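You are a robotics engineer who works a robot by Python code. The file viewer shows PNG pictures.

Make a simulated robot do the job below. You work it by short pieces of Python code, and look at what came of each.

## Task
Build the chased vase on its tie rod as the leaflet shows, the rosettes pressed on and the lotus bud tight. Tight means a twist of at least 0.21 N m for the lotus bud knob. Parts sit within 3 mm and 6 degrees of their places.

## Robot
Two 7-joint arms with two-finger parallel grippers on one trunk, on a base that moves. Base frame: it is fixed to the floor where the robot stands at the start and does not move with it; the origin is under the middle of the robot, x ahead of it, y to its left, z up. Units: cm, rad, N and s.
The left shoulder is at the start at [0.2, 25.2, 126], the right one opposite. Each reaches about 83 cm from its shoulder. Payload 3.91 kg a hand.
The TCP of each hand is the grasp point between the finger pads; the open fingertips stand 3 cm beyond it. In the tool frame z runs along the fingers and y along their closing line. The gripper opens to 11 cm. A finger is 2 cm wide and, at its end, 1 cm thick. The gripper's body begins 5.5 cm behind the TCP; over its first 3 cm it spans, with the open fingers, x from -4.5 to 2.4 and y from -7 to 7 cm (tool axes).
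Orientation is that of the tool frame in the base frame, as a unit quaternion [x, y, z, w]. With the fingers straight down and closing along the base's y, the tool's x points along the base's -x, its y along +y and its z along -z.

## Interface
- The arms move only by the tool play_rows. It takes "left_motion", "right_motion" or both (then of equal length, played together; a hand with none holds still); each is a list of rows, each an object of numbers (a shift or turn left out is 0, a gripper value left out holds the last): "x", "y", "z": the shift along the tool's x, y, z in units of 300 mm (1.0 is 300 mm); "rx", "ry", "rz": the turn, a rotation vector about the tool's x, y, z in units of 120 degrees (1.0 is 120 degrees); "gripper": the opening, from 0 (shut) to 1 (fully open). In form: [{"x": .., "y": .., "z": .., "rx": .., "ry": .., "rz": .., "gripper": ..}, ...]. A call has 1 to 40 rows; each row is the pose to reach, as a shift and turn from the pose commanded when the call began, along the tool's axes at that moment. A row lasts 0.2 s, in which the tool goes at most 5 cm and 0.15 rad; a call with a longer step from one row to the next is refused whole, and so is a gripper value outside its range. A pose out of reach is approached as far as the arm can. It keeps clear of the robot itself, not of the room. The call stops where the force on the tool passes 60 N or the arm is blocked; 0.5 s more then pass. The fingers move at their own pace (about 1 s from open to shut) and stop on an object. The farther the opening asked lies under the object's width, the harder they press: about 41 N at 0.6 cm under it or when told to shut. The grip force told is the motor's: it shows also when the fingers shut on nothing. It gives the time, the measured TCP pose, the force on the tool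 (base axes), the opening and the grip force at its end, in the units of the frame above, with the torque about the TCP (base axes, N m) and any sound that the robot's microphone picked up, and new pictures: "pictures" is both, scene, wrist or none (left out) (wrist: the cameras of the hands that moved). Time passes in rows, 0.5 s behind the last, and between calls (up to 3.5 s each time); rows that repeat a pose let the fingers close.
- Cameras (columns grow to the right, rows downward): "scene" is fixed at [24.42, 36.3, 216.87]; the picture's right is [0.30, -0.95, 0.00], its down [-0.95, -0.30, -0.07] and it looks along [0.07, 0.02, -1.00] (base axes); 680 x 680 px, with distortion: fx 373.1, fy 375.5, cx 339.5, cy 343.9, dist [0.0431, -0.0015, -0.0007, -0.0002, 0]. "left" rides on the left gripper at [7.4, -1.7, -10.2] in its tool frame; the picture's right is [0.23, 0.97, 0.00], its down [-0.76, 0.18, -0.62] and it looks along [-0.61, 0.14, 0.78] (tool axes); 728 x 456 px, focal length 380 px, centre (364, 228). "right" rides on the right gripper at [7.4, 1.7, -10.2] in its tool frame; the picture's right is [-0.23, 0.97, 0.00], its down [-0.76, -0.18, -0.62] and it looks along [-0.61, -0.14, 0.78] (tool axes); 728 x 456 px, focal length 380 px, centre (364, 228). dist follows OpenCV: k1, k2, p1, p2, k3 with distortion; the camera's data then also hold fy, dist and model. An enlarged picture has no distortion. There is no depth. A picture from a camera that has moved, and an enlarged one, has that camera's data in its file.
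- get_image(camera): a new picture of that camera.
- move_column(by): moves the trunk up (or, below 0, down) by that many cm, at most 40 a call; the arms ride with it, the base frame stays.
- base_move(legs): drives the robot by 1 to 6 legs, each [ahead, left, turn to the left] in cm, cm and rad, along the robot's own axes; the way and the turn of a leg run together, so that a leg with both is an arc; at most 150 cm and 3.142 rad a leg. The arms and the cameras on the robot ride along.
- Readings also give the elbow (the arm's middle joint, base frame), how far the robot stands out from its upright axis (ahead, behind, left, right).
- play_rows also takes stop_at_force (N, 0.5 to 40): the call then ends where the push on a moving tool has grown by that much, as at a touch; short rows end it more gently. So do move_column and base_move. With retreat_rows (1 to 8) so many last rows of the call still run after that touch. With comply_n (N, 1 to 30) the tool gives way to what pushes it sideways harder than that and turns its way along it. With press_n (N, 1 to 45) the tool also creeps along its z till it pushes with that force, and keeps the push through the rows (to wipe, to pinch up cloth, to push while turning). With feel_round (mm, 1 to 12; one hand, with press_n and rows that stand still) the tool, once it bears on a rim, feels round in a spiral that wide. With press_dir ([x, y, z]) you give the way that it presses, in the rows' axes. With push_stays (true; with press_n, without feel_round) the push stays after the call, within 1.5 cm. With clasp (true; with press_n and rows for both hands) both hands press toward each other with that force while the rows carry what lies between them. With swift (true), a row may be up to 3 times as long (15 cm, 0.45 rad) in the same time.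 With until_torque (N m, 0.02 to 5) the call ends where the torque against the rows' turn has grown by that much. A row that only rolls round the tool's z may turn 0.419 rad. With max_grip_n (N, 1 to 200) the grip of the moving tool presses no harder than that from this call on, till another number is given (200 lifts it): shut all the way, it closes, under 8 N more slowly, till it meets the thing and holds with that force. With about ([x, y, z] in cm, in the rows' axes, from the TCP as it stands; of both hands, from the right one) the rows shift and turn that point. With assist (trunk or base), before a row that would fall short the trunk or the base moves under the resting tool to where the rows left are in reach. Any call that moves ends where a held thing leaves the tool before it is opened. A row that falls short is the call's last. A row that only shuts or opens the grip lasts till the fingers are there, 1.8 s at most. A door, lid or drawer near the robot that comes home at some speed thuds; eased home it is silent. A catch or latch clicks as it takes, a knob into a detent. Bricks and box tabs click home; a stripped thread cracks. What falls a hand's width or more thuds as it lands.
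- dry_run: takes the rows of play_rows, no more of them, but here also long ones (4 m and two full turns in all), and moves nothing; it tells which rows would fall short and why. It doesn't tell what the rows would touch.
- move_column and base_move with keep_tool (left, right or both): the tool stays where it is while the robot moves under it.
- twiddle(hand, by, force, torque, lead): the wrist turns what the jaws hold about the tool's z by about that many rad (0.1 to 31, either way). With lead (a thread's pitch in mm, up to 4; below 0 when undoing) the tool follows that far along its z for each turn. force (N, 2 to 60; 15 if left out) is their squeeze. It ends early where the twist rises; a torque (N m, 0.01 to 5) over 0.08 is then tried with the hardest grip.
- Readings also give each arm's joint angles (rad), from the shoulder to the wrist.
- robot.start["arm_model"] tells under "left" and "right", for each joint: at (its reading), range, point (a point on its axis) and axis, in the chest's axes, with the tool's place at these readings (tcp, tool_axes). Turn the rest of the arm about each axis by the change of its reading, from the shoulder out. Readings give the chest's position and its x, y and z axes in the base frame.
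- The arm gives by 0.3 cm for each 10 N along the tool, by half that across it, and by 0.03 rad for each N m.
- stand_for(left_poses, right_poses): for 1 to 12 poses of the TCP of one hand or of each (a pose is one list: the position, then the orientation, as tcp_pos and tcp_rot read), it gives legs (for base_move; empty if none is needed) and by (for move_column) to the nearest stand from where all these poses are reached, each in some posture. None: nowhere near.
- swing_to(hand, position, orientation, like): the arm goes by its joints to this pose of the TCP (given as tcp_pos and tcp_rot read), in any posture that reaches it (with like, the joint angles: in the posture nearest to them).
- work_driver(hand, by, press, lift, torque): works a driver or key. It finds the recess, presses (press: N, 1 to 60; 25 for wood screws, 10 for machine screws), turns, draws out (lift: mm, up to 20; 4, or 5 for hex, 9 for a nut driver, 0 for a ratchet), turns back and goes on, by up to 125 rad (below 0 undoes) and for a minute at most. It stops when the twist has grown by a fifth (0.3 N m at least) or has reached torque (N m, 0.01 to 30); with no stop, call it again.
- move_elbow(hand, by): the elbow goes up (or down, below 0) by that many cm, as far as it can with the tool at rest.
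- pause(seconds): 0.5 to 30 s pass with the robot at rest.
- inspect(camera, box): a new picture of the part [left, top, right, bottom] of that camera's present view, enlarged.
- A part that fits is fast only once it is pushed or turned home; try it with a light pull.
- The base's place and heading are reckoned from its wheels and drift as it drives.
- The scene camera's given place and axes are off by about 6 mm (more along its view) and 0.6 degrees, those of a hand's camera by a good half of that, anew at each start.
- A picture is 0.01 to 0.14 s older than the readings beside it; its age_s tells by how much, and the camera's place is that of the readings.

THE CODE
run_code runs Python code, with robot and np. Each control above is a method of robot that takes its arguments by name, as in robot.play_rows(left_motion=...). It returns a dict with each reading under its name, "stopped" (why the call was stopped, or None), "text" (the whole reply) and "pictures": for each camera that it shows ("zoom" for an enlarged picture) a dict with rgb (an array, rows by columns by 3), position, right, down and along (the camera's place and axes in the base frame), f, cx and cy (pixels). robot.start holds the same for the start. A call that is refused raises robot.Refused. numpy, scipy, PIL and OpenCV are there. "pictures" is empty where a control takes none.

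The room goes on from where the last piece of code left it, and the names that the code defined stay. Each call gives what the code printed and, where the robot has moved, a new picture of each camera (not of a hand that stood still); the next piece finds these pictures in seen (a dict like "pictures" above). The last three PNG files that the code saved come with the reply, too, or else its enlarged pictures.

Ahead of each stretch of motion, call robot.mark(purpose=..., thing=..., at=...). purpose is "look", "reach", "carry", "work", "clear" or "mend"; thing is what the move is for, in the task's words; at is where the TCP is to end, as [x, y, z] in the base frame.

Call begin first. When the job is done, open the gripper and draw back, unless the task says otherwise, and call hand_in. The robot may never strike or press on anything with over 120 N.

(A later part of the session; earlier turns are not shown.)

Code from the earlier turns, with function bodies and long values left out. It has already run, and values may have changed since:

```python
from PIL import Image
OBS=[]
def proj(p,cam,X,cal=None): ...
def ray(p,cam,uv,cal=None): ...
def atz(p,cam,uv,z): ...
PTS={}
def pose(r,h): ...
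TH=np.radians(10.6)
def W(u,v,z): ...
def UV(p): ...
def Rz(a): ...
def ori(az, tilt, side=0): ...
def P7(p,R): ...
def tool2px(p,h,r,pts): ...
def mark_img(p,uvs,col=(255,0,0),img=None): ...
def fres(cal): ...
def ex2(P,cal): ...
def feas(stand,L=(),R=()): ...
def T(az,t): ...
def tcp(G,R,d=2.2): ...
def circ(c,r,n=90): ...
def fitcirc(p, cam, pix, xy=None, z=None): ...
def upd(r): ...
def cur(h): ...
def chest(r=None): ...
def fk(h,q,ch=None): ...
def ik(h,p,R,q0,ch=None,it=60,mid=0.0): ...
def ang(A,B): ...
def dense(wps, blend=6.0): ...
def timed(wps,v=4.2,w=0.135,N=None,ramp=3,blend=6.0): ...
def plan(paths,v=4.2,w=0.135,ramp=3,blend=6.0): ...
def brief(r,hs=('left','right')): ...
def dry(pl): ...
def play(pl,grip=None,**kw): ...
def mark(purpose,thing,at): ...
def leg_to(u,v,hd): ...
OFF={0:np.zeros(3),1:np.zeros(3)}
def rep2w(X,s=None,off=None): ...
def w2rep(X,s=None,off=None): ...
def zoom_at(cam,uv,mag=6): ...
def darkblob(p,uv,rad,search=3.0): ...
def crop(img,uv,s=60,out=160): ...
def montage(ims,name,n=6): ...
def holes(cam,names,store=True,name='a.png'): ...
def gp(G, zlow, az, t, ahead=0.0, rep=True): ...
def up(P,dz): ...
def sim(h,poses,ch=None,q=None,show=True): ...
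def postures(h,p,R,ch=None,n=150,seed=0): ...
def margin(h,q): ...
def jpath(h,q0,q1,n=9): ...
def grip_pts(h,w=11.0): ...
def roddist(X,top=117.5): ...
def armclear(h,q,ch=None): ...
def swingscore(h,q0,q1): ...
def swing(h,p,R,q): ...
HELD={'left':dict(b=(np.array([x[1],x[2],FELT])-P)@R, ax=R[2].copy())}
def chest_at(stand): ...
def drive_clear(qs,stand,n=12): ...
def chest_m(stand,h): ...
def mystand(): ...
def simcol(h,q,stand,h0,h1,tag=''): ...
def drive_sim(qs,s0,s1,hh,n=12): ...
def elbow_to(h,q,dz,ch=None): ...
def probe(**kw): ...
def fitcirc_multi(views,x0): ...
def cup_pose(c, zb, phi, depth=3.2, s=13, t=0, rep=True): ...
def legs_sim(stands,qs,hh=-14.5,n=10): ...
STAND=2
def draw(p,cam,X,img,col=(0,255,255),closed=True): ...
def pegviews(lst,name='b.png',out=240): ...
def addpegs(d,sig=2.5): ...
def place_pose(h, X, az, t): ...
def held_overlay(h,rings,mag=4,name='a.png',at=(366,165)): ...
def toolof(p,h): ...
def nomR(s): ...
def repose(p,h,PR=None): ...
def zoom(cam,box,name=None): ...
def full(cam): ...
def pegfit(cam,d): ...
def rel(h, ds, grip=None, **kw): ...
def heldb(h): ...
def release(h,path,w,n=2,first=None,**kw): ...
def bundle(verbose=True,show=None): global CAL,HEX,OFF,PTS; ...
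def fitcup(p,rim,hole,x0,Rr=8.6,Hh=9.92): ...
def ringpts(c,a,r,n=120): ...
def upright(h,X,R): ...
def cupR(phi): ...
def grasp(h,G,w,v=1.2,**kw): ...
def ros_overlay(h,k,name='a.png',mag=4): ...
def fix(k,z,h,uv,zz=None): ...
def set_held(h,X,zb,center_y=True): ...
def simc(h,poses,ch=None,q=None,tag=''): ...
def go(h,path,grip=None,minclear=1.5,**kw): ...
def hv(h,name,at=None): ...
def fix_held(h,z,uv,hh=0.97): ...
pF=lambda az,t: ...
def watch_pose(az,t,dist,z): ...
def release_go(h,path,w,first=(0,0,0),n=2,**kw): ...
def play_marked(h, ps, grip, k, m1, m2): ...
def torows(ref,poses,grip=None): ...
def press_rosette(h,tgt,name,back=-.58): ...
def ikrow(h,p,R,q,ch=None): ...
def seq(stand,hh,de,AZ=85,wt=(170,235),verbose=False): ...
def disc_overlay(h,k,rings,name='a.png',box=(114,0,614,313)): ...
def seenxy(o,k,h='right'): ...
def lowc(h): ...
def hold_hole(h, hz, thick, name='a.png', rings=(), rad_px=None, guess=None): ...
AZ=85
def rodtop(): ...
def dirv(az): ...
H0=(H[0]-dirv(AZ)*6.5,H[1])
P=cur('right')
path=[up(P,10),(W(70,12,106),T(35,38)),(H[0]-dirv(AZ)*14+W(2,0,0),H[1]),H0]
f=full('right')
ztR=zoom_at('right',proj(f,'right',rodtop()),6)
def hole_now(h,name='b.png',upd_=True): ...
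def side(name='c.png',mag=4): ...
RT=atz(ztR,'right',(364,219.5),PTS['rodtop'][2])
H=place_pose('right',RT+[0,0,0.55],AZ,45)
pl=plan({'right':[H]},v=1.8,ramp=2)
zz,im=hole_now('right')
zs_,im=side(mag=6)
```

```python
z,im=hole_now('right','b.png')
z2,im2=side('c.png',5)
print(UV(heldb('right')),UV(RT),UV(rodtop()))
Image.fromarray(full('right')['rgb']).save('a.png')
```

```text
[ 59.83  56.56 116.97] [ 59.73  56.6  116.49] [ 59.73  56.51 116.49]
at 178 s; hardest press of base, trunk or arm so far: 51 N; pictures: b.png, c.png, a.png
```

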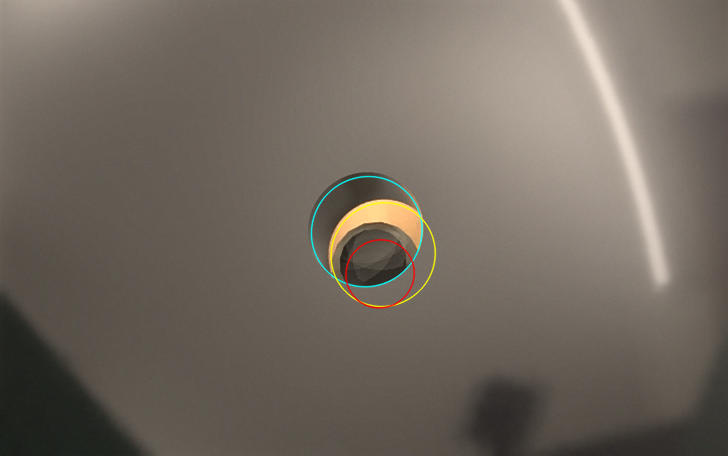

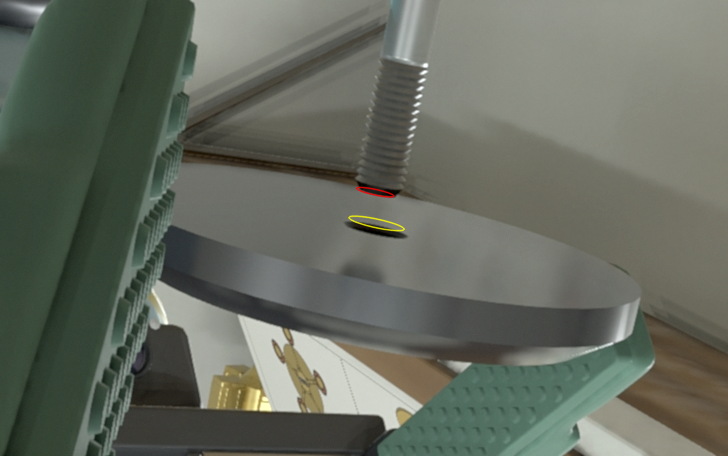

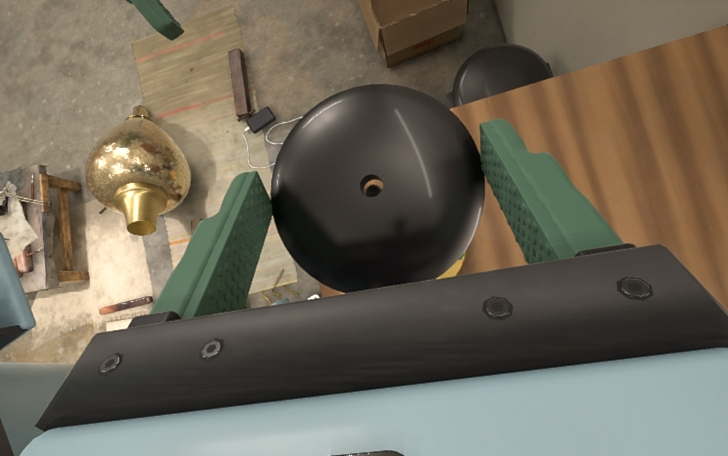

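```python
d=RT-heldb('right'); d[2]=0
P,R=cur('right')
mark('carry','black domed disc',P+d+[0,0,82.2-heldb('right')[2]])
r=rel('right',[d+[0,0,-0.1],d+[0,0,-0.3],d+[0,0,-0.6],d+[0,0,-0.9],d+[0,0,-1.3],d+[0,0,-1.8],d+[0,0,-2.3]],stop_at_force=3)
print(UV(heldb('right')))
z,im=hole_now('right','b.png'); z2,im2=side('c.png',4)
```

```text
t 179.3 stopped: None
  right uvz [ 59.67  55.32 117.61] F [0.2, -1.2, -1.2] M [-0.04, -0.03, 0.04] w 8.64 g 40.7 elbow [ 62.67  14.41 117.66] q [2.299, 0.237, -1.141, 1.705, -1.538, 1.264, 0.328]
  > right joints allow a turn about the tool's z of: [2.618, -3.316]
  > hardest press of base, trunk or arm so far: 51 N
  > stops so far: 1
[ 59.78  56.73 114.48]
at 179 s; hardest press of base, trunk or arm so far: 51 N; pictures: scene, right, b.png, c.png
```

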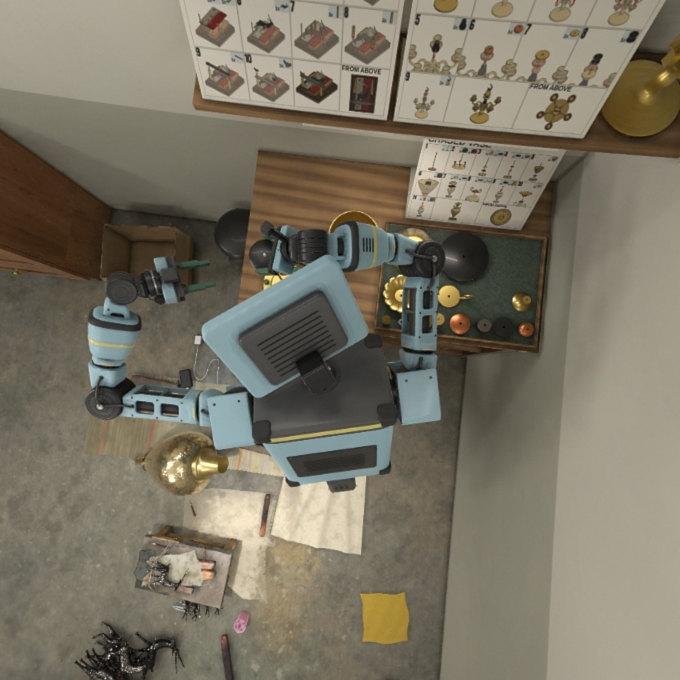

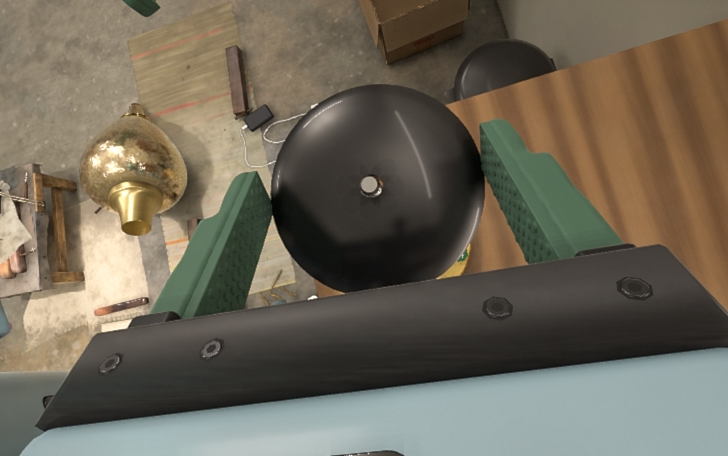

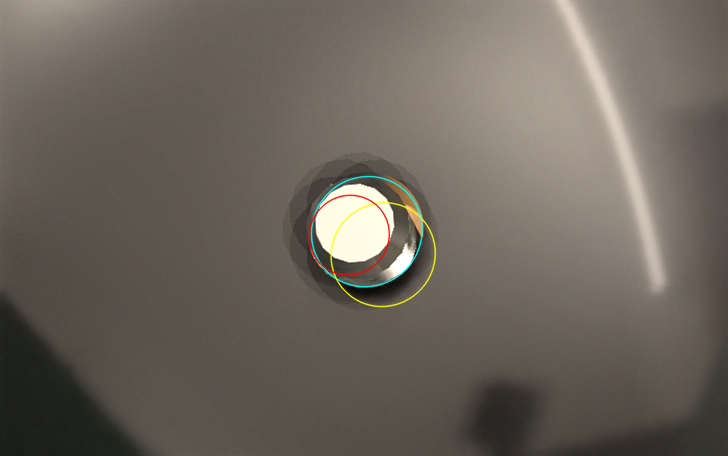

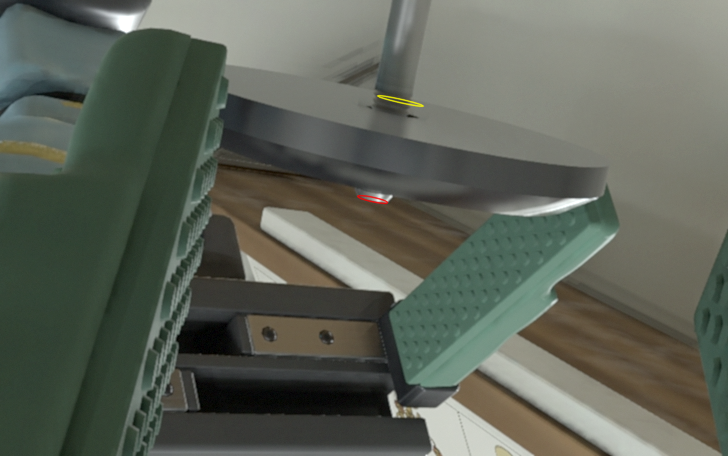

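```python
P,R=cur('right'); b=heldb('right'); print('low corner over bottom',lowc('right')-b[2])
RB=w2rep(W(59.73,55.95,83.3)); print(UV(RB))
RB=RB+(RT-rodtop())*[1,1,0]*0.5
G=(P+RB-b,R)
pl=plan({'right':[G]},v=2.6,ramp=3); simc('right',pl['right']); d=dry(pl)
assert 'every row' in d['text']
r=play(pl)
print(UV(heldb('right')))
```

```text
low corner over bottom 0.2848059498888915
[59.73 56.5  83.3 ]
 right err 0.0 clear 1.5 end 1.6 margin 0.58 q [ 1.78  0.34 -1.52  1.89 -2.15  0.87  0.4 ] elbow [62.28 11.25 99.7 ] min v 11.2 min z 99.7
every row is in reach
t 182.8 stopped: None
  right uvz [59.6  55.08 86.68] F [2.2, 1.7, 0.0] M [0.01, -0.03, -0.06] w 8.64 g 41.5 elbow [62.02 11.02 99.45] q [1.765, 0.342, -1.508, 1.895, -2.161, 0.883, 0.4]
  > right joints allow a turn about the tool's z of: [3.491, -4.712]
  > hardest press of base, trunk or arm so far: 51 N
  > stops so far: 1
[59.71 56.49 83.56]
at 183 s; hardest press of base, trunk or arm so far: 51 N; pictures: scene, right
```

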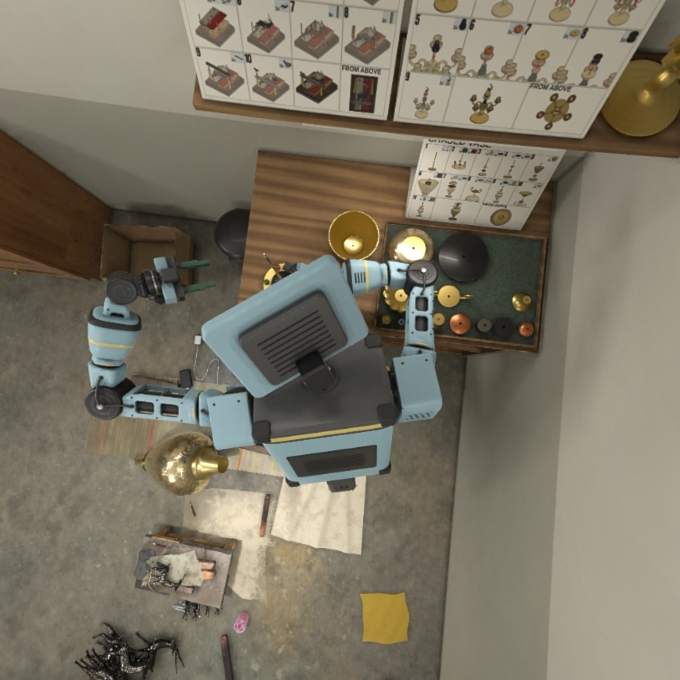

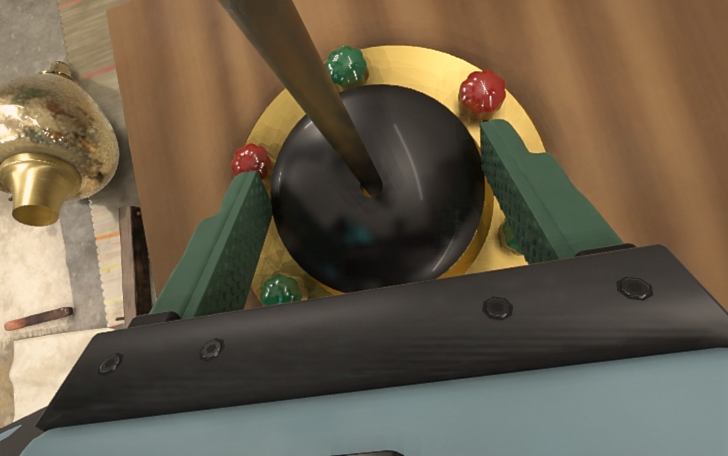

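```python
s=np.array([0.04,0.03,0])
r=rel('right',[s+[0,0,-0.4],s+[0,0,-0.8],s+[0,0,-1.1],s+[0,0,-1.3],s+[0,0,-1.5],s+[0,0,-1.7]],stop_at_force=3)
print(UV(heldb('right')),lowc('right'))
```

```text
t 183.9 stopped: stopped in row 3 (right hand): the force on the tool changed by as much as was asked; the commanded pose now lies on the row's line, as far along as the tool got
  right uvz [59.51 55.18 85.99] F [0.9, 0.6, -1.2] M [-0.06, -0.01, 0.0] w 8.64 g 40.7 elbow [62.22 11.29 99.65] q [1.765, 0.342, -1.527, 1.885, -2.164, 0.864, 0.401]
  > right joints allow a turn about the tool's z of: [3.491, -4.712]
  > hardest press of base, trunk or arm so far: 51 N
  > stops so far: 1
  > stopped in row 3 (right hand): the force on the tool changed by as much as was asked; the commanded pose now lies on the row's line, as far along as the tool got
[59.61 56.59 82.87] 83.1498044688825
at 184 s; hardest press of base, trunk or arm so far: 51 N; pictures: scene, right
```

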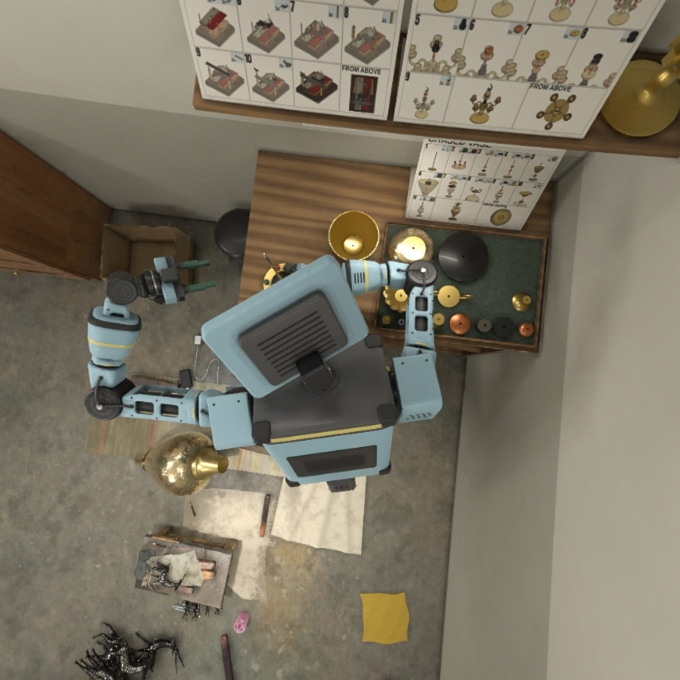

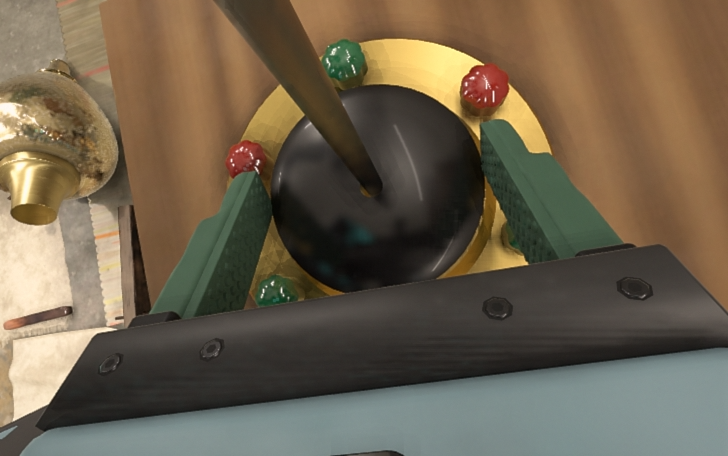

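```python
s=np.array([0.0,0.0,0])
r=rel('right',[s+[0,0,-0.3],s+[0,0,-0.55],s+[0,0,-0.75],s+[0,0,-0.95]],stop_at_force=4)
print(UV(heldb('right')),lowc('right'))
```

```text
t 185.1 stopped: None
  right uvz [59.54 55.14 85.34] F [2.6, 2.2, 0.1] M [0.04, -0.03, -0.03] w 8.64 g 40.9 elbow [62.02 10.94 98.95] q [1.747, 0.342, -1.534, 1.88, -2.185, 0.852, 0.4]
  > right joints allow a turn about the tool's z of: [3.491, -4.712]
  > hardest press of base, trunk or arm so far: 51 N
  > stops so far: 1
[59.65 56.56 82.22] 82.50416457283289
at 185 s; hardest press of base, trunk or arm so far: 51 N; pictures: scene, right
```

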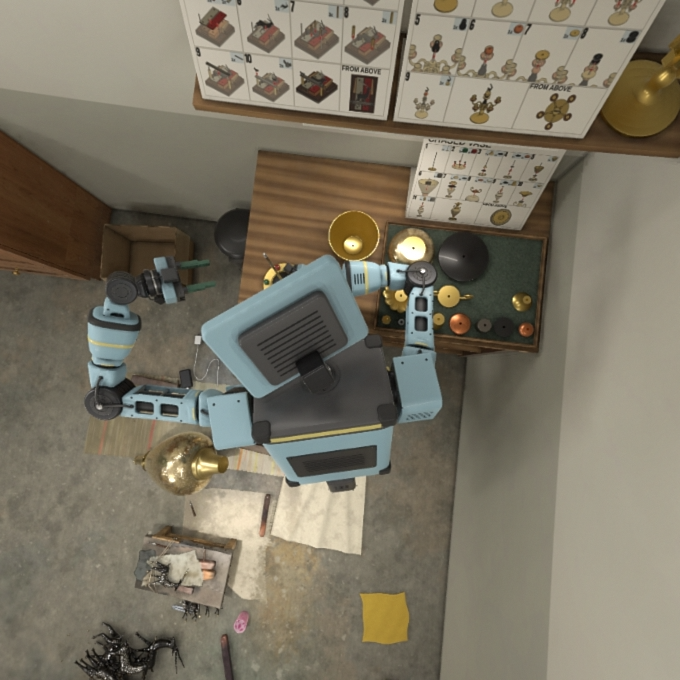

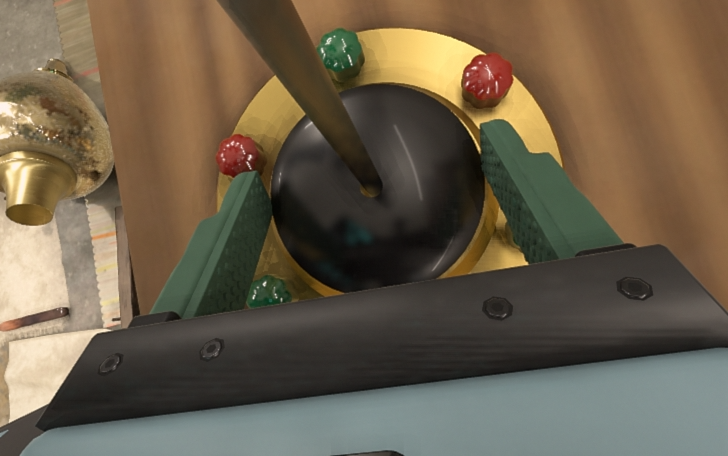

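```python
P,R=cur('right')
Gf=gp(PTS['foot'],83.0,-25,45,ahead=0.3)
print(UV(Gf[0]))
back=(P+W(-1,-9,8)-W(0,0,0),R)
path=[back,(w2rep(W(69,10,97)),T(30,30)),up(Gf,9),up(Gf,3.5)]
ps=release_go('right',path,10.2,first=(0.03,0.03,0),n=2)
print(len(ps))
f=full('scene'); z=zoom_at('scene',proj(f,'scene',PTS['foot']),6); Image.fromarray(z['rgb']).save('a.png')
```

```text
[ 61.86 -28.5   85.83]
 right err 0.01 clear 1.6 end 45.6 margin 0.09 q [ 2.04  2.24 -1.77  1.98 -2.15  0.66  0.74] elbow [ 19.85 -20.09 110.28] min v -21.8 min z 99.1
every row is in reach
28
at 185 s; hardest press of base, trunk or arm so far: 51 N; pictures: scene, a.png
```

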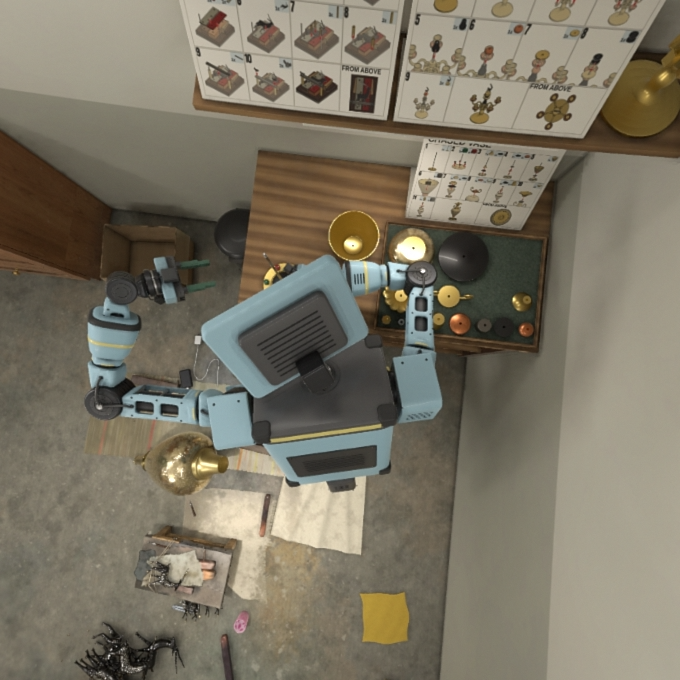

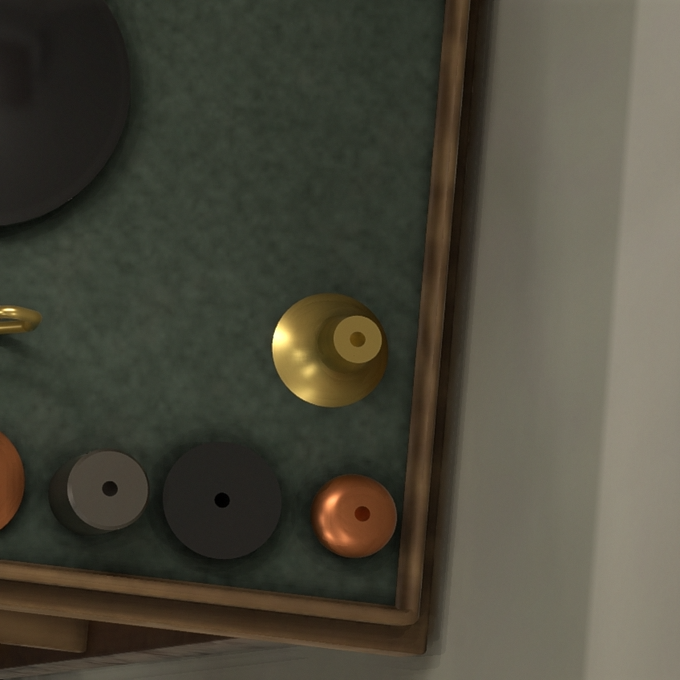

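```python
mark('clear','black domed disc',back[0])
g=[10.2]*10+list(np.linspace(10.2,5.5,8))+[5.5]*(len(ps)-18)
k=8
r=play({'right':ps[:2]},{'right':g[:2]}) if False else None
mark('reach','brass foot',ps[-1][0])
r=play({'right':ps},{'right':g})
o=holes('right',['foot','ball','dish'],store=False)
for k in o: seenxy(o,k)
```

```text
t 191.3 stopped: None
  right uvz [ 62.29 -28.62  89.05] F [-0.3, -0.4, -0.6] M [-0.01, 0.01, 0.0] w 5.54 g 0.1 elbow [ 20.38 -20.54 110.48] q [2.021, 2.22, -1.763, 1.974, -2.142, 0.654, 0.742]
  > right joints allow a turn about the tool's z of: [2.793, -4.887]
  > hardest press of base, trunk or arm so far: 51 N
  > stops so far: 1
foot seen [ 63.05 -29.9   83.98] model [ 63.03 -29.78  83.98]
ball seen [ 53.38 -30.22  82.82] model [ 53.02 -31.41  82.82]
dish seen [ 52.91 -22.78  81.83] model [ 53.07 -23.61  81.83]
at 191 s; hardest press of base, trunk or arm so far: 51 N; pictures: scene, right, a.png
```

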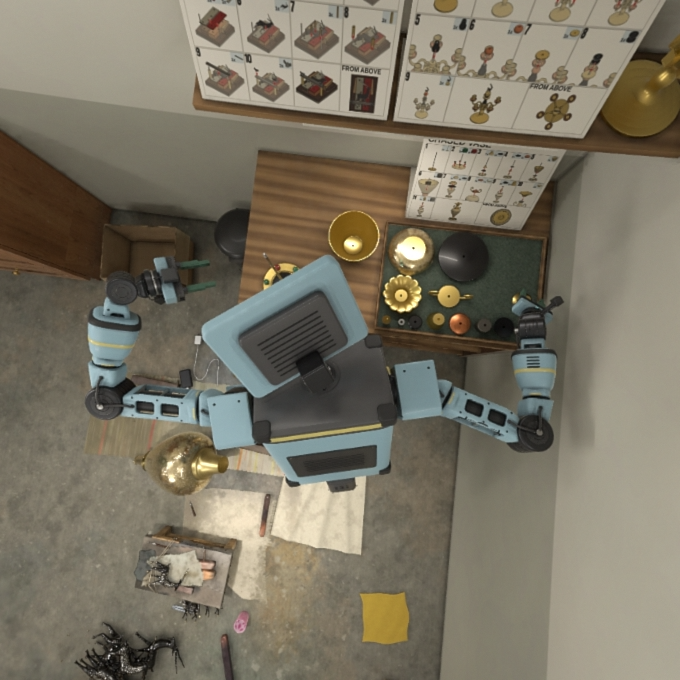

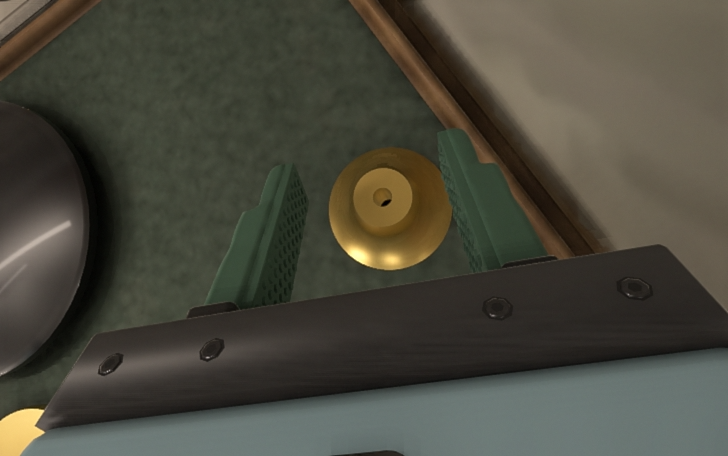

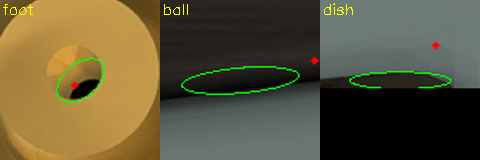

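```python
f=full('right'); z=zoom_at('right',proj(f,'right',w2rep(PTS['foot'])-[0,0,1]),3)
im=np.clip(z['rgb']*1.3,0,255).astype(np.uint8); Image.fromarray(im).save('a.png')
X=w2rep(PTS['foot'])
draw(z,'right',circ(X,1.35),im); draw(z,'right',circ(X,0.445),im); draw(z,'right',circ(X*[1,1,0]+[0,0,80.72],3.4),im)
Image.fromarray(im).save('b.png')
zs=zoom_at('scene',proj(full('scene'),'scene',W(59.7,56,84)),6); Image.fromarray(zs['rgb']).save('c.png')
print(UV(z['position']))
```

```text
[ 59.83 -29.36 101.51]
at 191 s; hardest press of base, trunk or arm so far: 51 N; pictures: a.png, b.png, c.png
```

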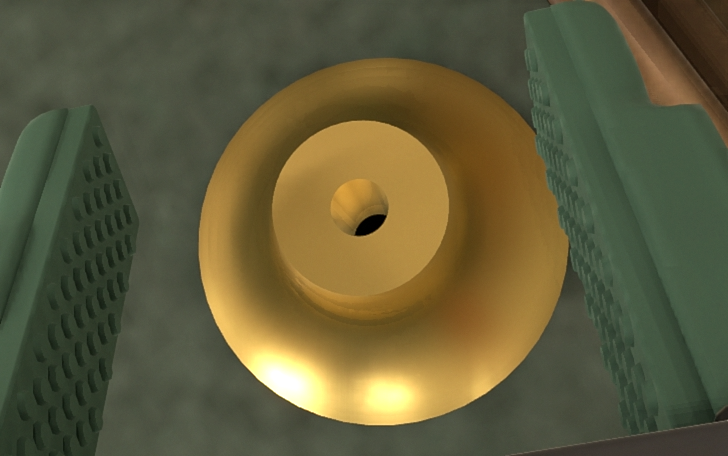

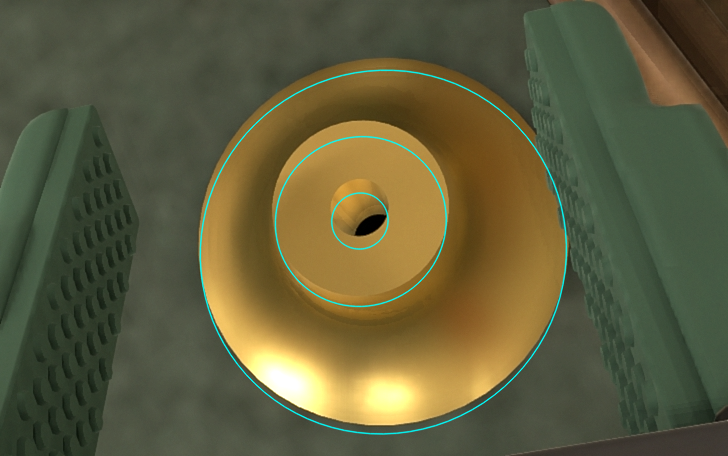

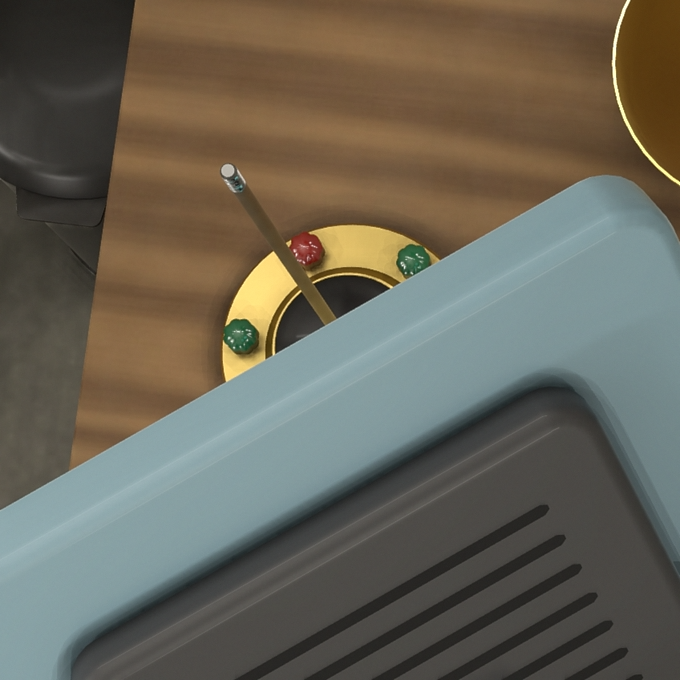

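```python
from scipy import ndimage as ndi, optimize as opt
def fitring(z,h,X,r,a=(0,0,1.),sr=0.25,it=3,n=90,keep=None,fixr=False,im=None):
    a=np.array(a,float); a/=np.linalg.norm(a); e1=np.cross(a,[1.,0,0]); e1/=np.linalg.norm(e1); e2=np.cross(a,e1)
    g=ndi.gaussian_filter(np.sqrt(z['rgb'].astype(float)),(1.2,1.2,0)); X=np.array(X,float)
    for k in range(it):
        th=np.linspace(0,2*np.pi,n,endpoint=False); rr=np.linspace(r-sr,r+sr,61); pts=[]; ws=[]
        for t in th:
            d=np.cos(t)*e1+np.sin(t)*e2
            if keep is not None and not keep(d): continue
            q=np.array([proj(z,h,X+d*s) for s in (rr[0],rr[-1])]); q=np.linspace(q[0],q[1],61)
            if q.min()<1 or q[:,0].max()>g.shape[1]-2 or q[:,1].max()>g.shape[0]-2: continue
            v=np.stack([ndi.map_coordinates(g[...,c],[q[:,1],q[:,0]],order=1) for c in range(3)],1)
            gr=np.linalg.norm(np.gradient(v,axis=0),axis=1); i=np.argmax(gr[2:-2])+2
            C,dd=ray(z,h,q[i]); Y=C+dd*((X-C)@a)/(dd@a); pts.append([(Y-X)@e1,(Y-X)@e2]); ws.append(gr[i])
        pts=np.array(pts)
        fn=(lambda p:np.linalg.norm(pts-p[:2],axis=1)-r) if fixr else (lambda p:np.linalg.norm(pts-p[:2],axis=1)-p[2])
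        s=opt.least_squares(fn,[0,0,r],loss='cauchy',f_scale=0.015); res=fn(s.x)
        X=X+s.x[0]*e1+s.x[1]*e2
        if not fixr: r=s.x[2]
        sr=max(sr*0.5,0.06)
    if im is not None: draw(z,h,ringpts(X,a,r),im,(0,255,0))
    return X,r,float(np.mean(abs(res)<0.02))
im=np.clip(z['rgb']*1.3,0,255).astype(np.uint8)
Xt,rt,q1=fitring(z,'right',atz(z,'right',(360,208),83.98),1.39,sr=0.12,im=im)
Xb,rb,q2=fitring(z,'right',atz(z,'right',(383.5,241.5),80.9),3.39,sr=0.15,im=im)
print(UV(Xt),rt,q1,UV(Xb),rb,q2)
Image.fromarray(im).save('b.png')
Xw=rep2w(Xt)
Gf=gp(Xw,83.1,-25,45,ahead=0.0); print(UV(Gf[0]),UV(cur('right')[0]))
```

```text
[ 63.59 -29.33  83.98] 1.3995553431625436 0.9333333333333333 [ 63.54 -29.32  80.9 ] 3.4088719006714165 0.9333333333333333
[ 62.31 -28.74  85.93] [ 62.29 -28.62  89.05]
at 191 s; hardest press of base, trunk or arm so far: 51 N; pictures: b.png
```

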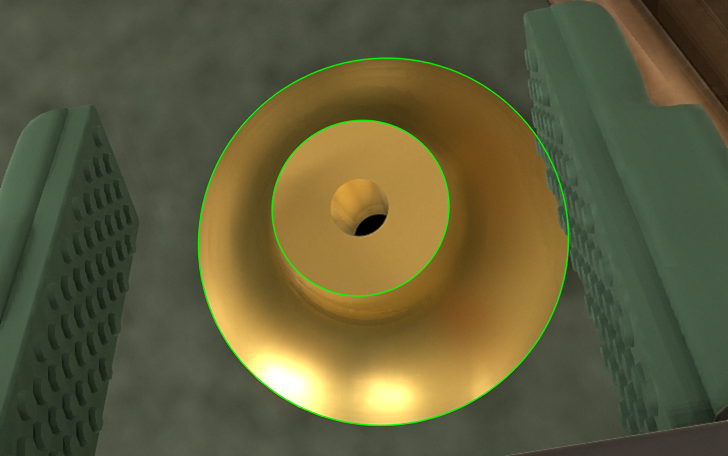

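```python
mark('reach','brass foot',Gf[0])
r=grasp('right',Gf,5.0)
f=full('right'); z=zoom_at('right',proj(f,'right',Xt-[0,0,0.5]),2.5)
im=np.clip(z['rgb']*1.3,0,255).astype(np.uint8)
Xt2,rt2,q1=fitring(z,'right',Xt,1.40,sr=0.25,im=im)
print(UV(Xt2),rt2,q1,'lowc',lowc('right'))
Image.fromarray(im).save('b.png')
```

```text
t 193.5 stopped: None
  right uvz [ 62.11 -28.63  86.04] F [0.2, -0.1, -0.2] M [0.03, 0.02, 0.04] w 2.9 g 41.1 elbow [ 20.86 -20.52 109.23] q [2.061, 2.203, -1.874, 1.948, -2.243, 0.593, 0.808]
  > right joints allow a turn about the tool's z of: [2.793, -4.712]
  > hardest press of base, trunk or arm so far: 51 N
  > stops so far: 1
  off [-0.2   0.1   0.11] 0.49
[ 63.51 -29.23  83.98] 1.4040580078606917 0.8222222222222222 lowc 83.21757589098114
at 193 s; hardest press of base, trunk or arm so far: 51 N; pictures: scene, right, b.png
```

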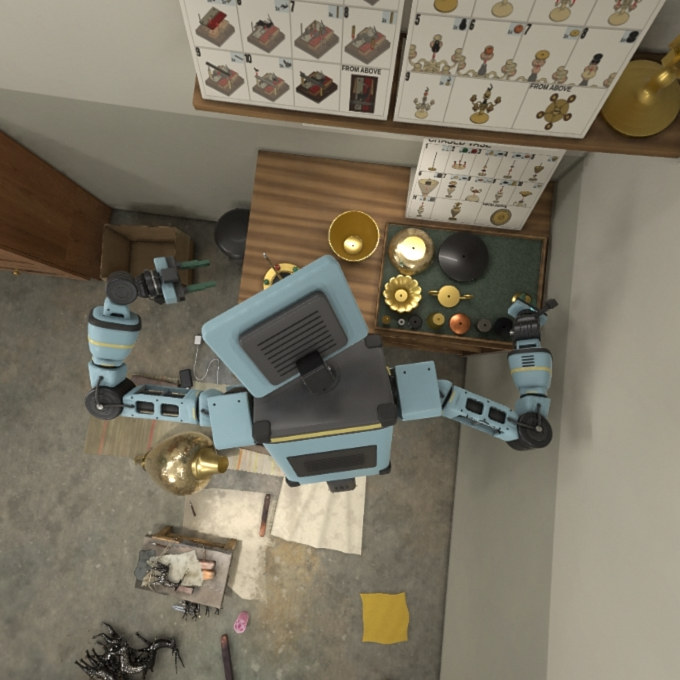

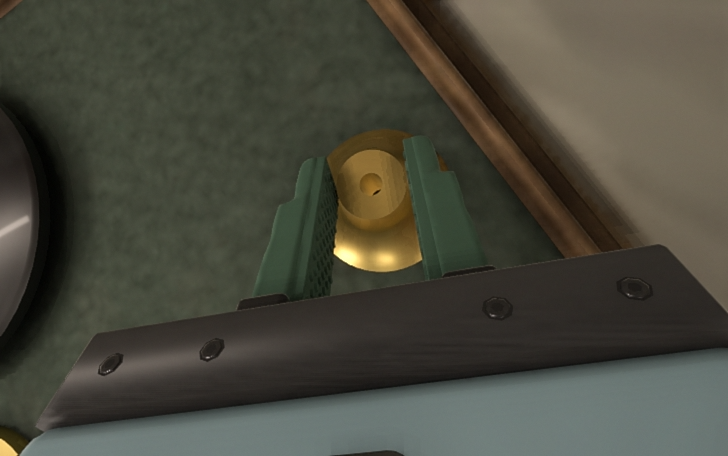

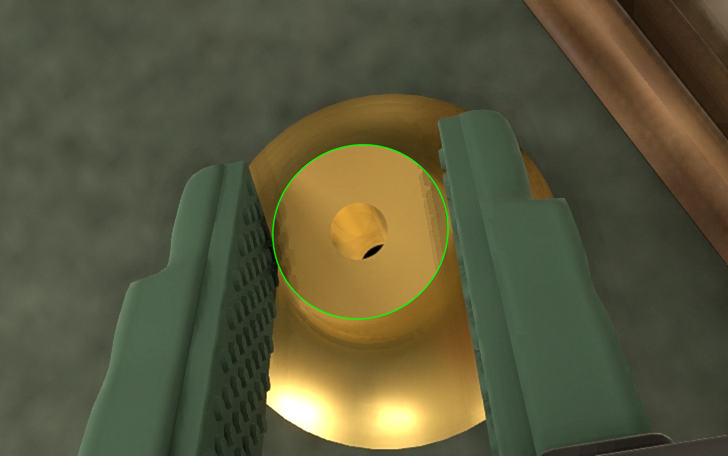

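```python
def setheld(h,Xtop,th):
    P,R=cur(h); HELD[h]=dict(b=(np.array(Xtop)-[0,0,th]-P)@R,ax=R[2].copy(),th=th); print('held',HELD[h]['b'],HELD[h]['ax'])
setheld('right',Xt2,83.98-80.72)
RT=W(59.75,56.64,116.49)
def to_rod_path(H,lift=10,az=85):
    P=cur('right')
    return [up(P,lift),(w2rep(W(70,12,108)),T(35,38)),(H[0]-14*dirv(az)+W(2,0,1)-W(0,0,0),H[1]),H]
H=place_pose('right',RT+[0,0,0.9],85,45); print(UV(H[0]))
path=to_rod_path(H)
pl=plan({'right':path}); simc('right',pl['right']); d=dry(pl); print(len(pl['right']))
```

```text
held [-2.71 -0.01  4.82] [ 0.71 -0.   -0.7 ]
[ 59.66  55.12 122.71]
 right err 0.01 clear 6.0 end 6.0 margin 0.19 q [ 2.33  0.18 -1.02  1.59 -1.51  1.38  0.29] elbow [ 62.22  16.31 118.89] min v -21.7 min z 110.2
every row is in reach
27
at 193 s; hardest press of base, trunk or arm so far: 51 N; pictures: scene
```

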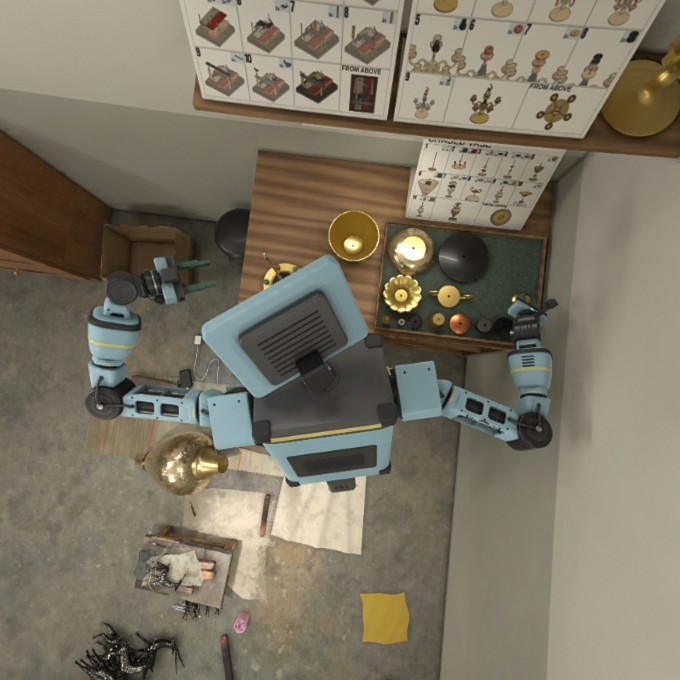

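```python
mark('carry','brass foot',H[0])
r=play(pl)
P,R=cur('right'); a=R@HELD['right']['ax']; Xg=heldb('right')+a*HELD['right']['th']
f=full('right'); z=zoom_at('right',proj(f,'right',Xg-[0,0,0.5]),2.5); im=np.clip(z['rgb']*1.3,0,255).astype(np.uint8)
Xt3,rt3,q1=fitring(z,'right',Xg,1.40,a=a,sr=0.2,im=im)
Xb3,rb3,q2=fitring(z,'right',heldb('right')+a*0.18,3.41,a=a,sr=0.2,im=im)
print('top',UV(Xt3-Xg),rt3,q1,'bot',UV(Xb3-heldb('right')-a*0.18),rb3,q2)
Image.fromarray(im).save('b.png'); side('c.png',4); print(UV(heldb('right')),UV(RT),np.degrees(np.arccos(a[2])))
```

```text
t 199.2 stopped: None
  right uvz [ 60.4   55.21 122.22] F [1.0, 0.0, -0.9] M [-0.03, 0.01, 0.04] w 2.9 g 41.1 elbow [ 62.14  15.79 119.49] q [2.36, 0.199, -1.079, 1.581, -1.477, 1.333, 0.269]
  > right joints allow a turn about the tool's z of: [2.793, -3.142]
  > hardest press of base, trunk or arm so far: 51 N
  > stops so far: 1
top [-0.  0.  0.] 1.4053478242645838 0.9 bot [ 0.01 -0.05  0.  ] 3.44595500794042 0.5555555555555556
[ 60.47  56.72 116.9 ] [ 59.75  56.64 116.49] 0.24909093921984343
at 199 s; hardest press of base, trunk or arm so far: 51 N; pictures: scene, right, b.png, c.png
```

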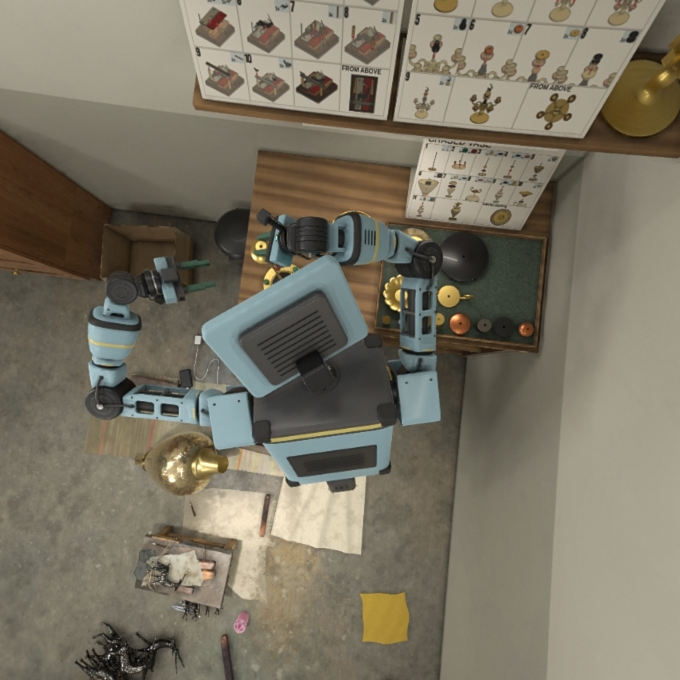

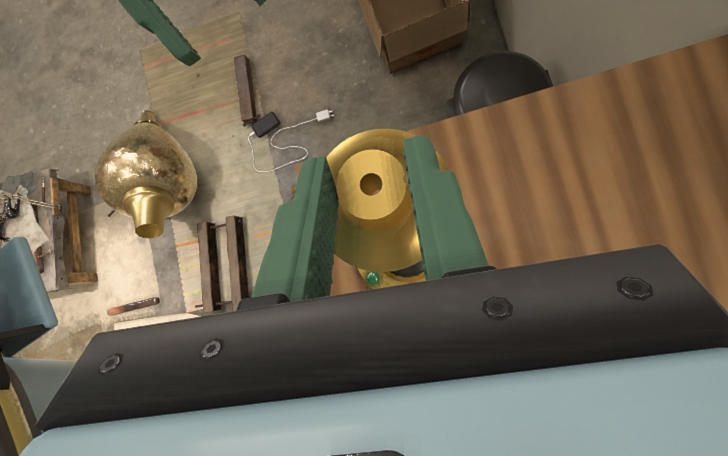

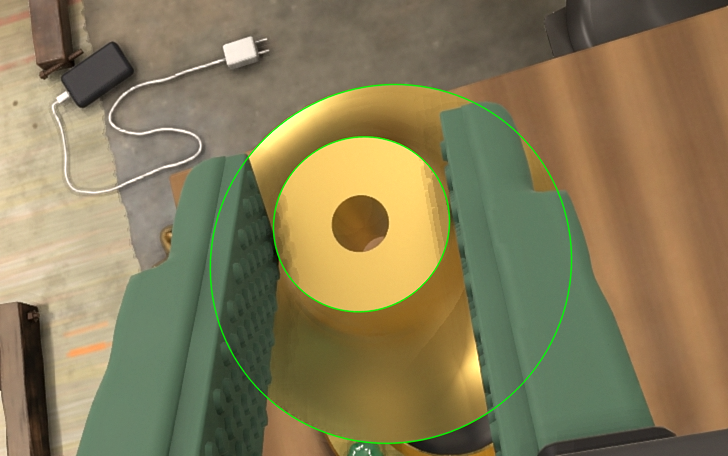

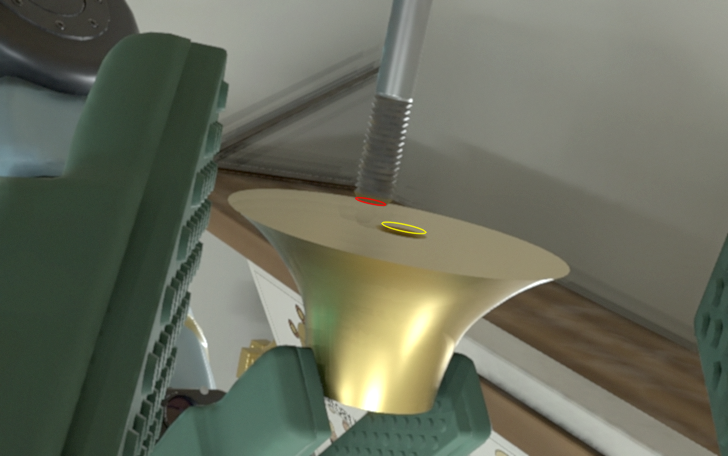

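```python
def centre_on(h='right',dz=0.45,tgt=None):
    tgt=RT if tgt is None else tgt
    P,R=cur(h); G=upright(h,tgt+[0,0,dz],R)
    pl=plan({h:[G]},v=0.6,ramp=0); pl[h]+=[G]
    r=play(pl); print('off',UV(heldb(h)-tgt)); return r
r=centre_on(); side('c.png',5)
```

```text
t 200.1 stopped: None
  right uvz [ 59.53  55.17 122.36] F [0.3, 0.7, -1.1] M [-0.04, -0.01, -0.01] w 2.9 g 40.8 elbow [ 61.85  15.13 120.23] q [2.368, 0.208, -1.091, 1.606, -1.468, 1.319, 0.291]
  > right joints allow a turn about the tool's z of: [2.793, -3.142]
  > hardest press of base, trunk or arm so far: 51 N
  > stops so far: 1
off [-0.14  0.02  0.54]
at 200 s; hardest press of base, trunk or arm so far: 51 N; pictures: scene, right, c.png
```

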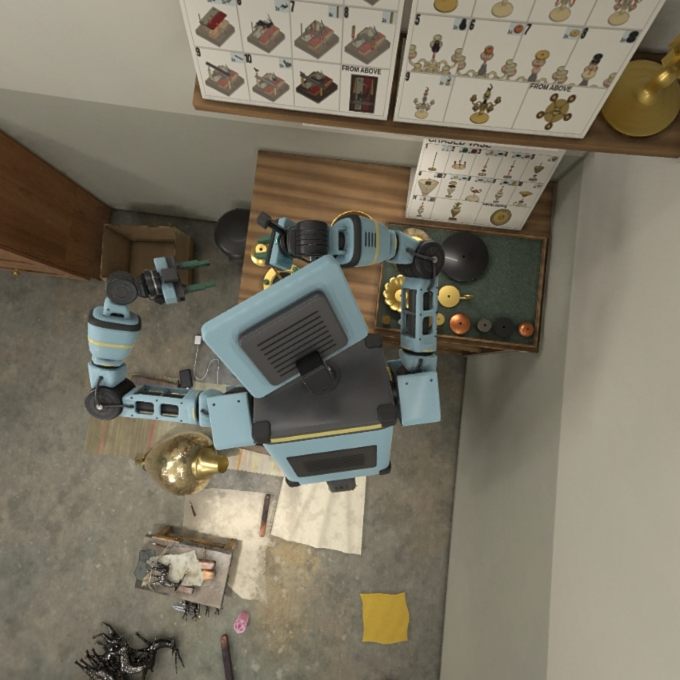

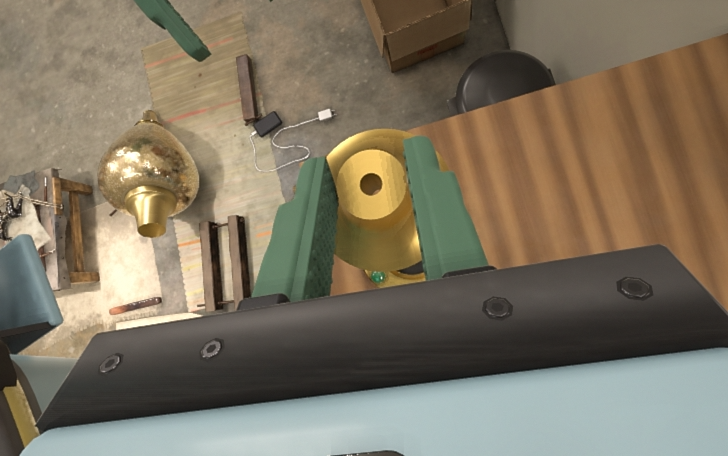

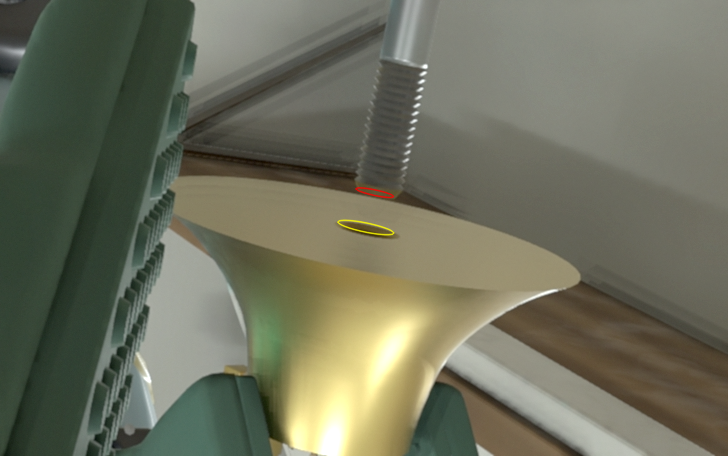

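```python
def uvd(du,dv,dz=0): return W(du,dv,dz)-W(0,0,0)
def thread(d,depth=3.5,h='right',f=4):
    zs=[-0.1,-0.3,-0.6,-0.9]+list(-np.arange(1.4,depth+0.01,0.5))
    return rel(h,[d+[0,0,k] for k in zs],stop_at_force=f)
r=thread(uvd(0.10,-0.02),3.4); print(UV(heldb('right')-RT)); side('c.png',3)
```

```text
t 202.4 stopped: None
  right uvz [ 59.76  55.16 119.17] F [-0.9, -0.8, -0.9] M [-0.05, 0.02, 0.0] w 2.87 g 41.0 elbow [ 62.58  14.76 118.18] q [2.311, 0.232, -1.122, 1.676, -1.513, 1.279, 0.311]
  > right joints allow a turn about the tool's z of: [2.618, -3.316]
  > hardest press of base, trunk or arm so far: 51 N
  > stops so far: 1
[ 0.07  0.01 -2.65]
at 202 s; hardest press of base, trunk or arm so far: 51 N; pictures: scene, right, c.png
```

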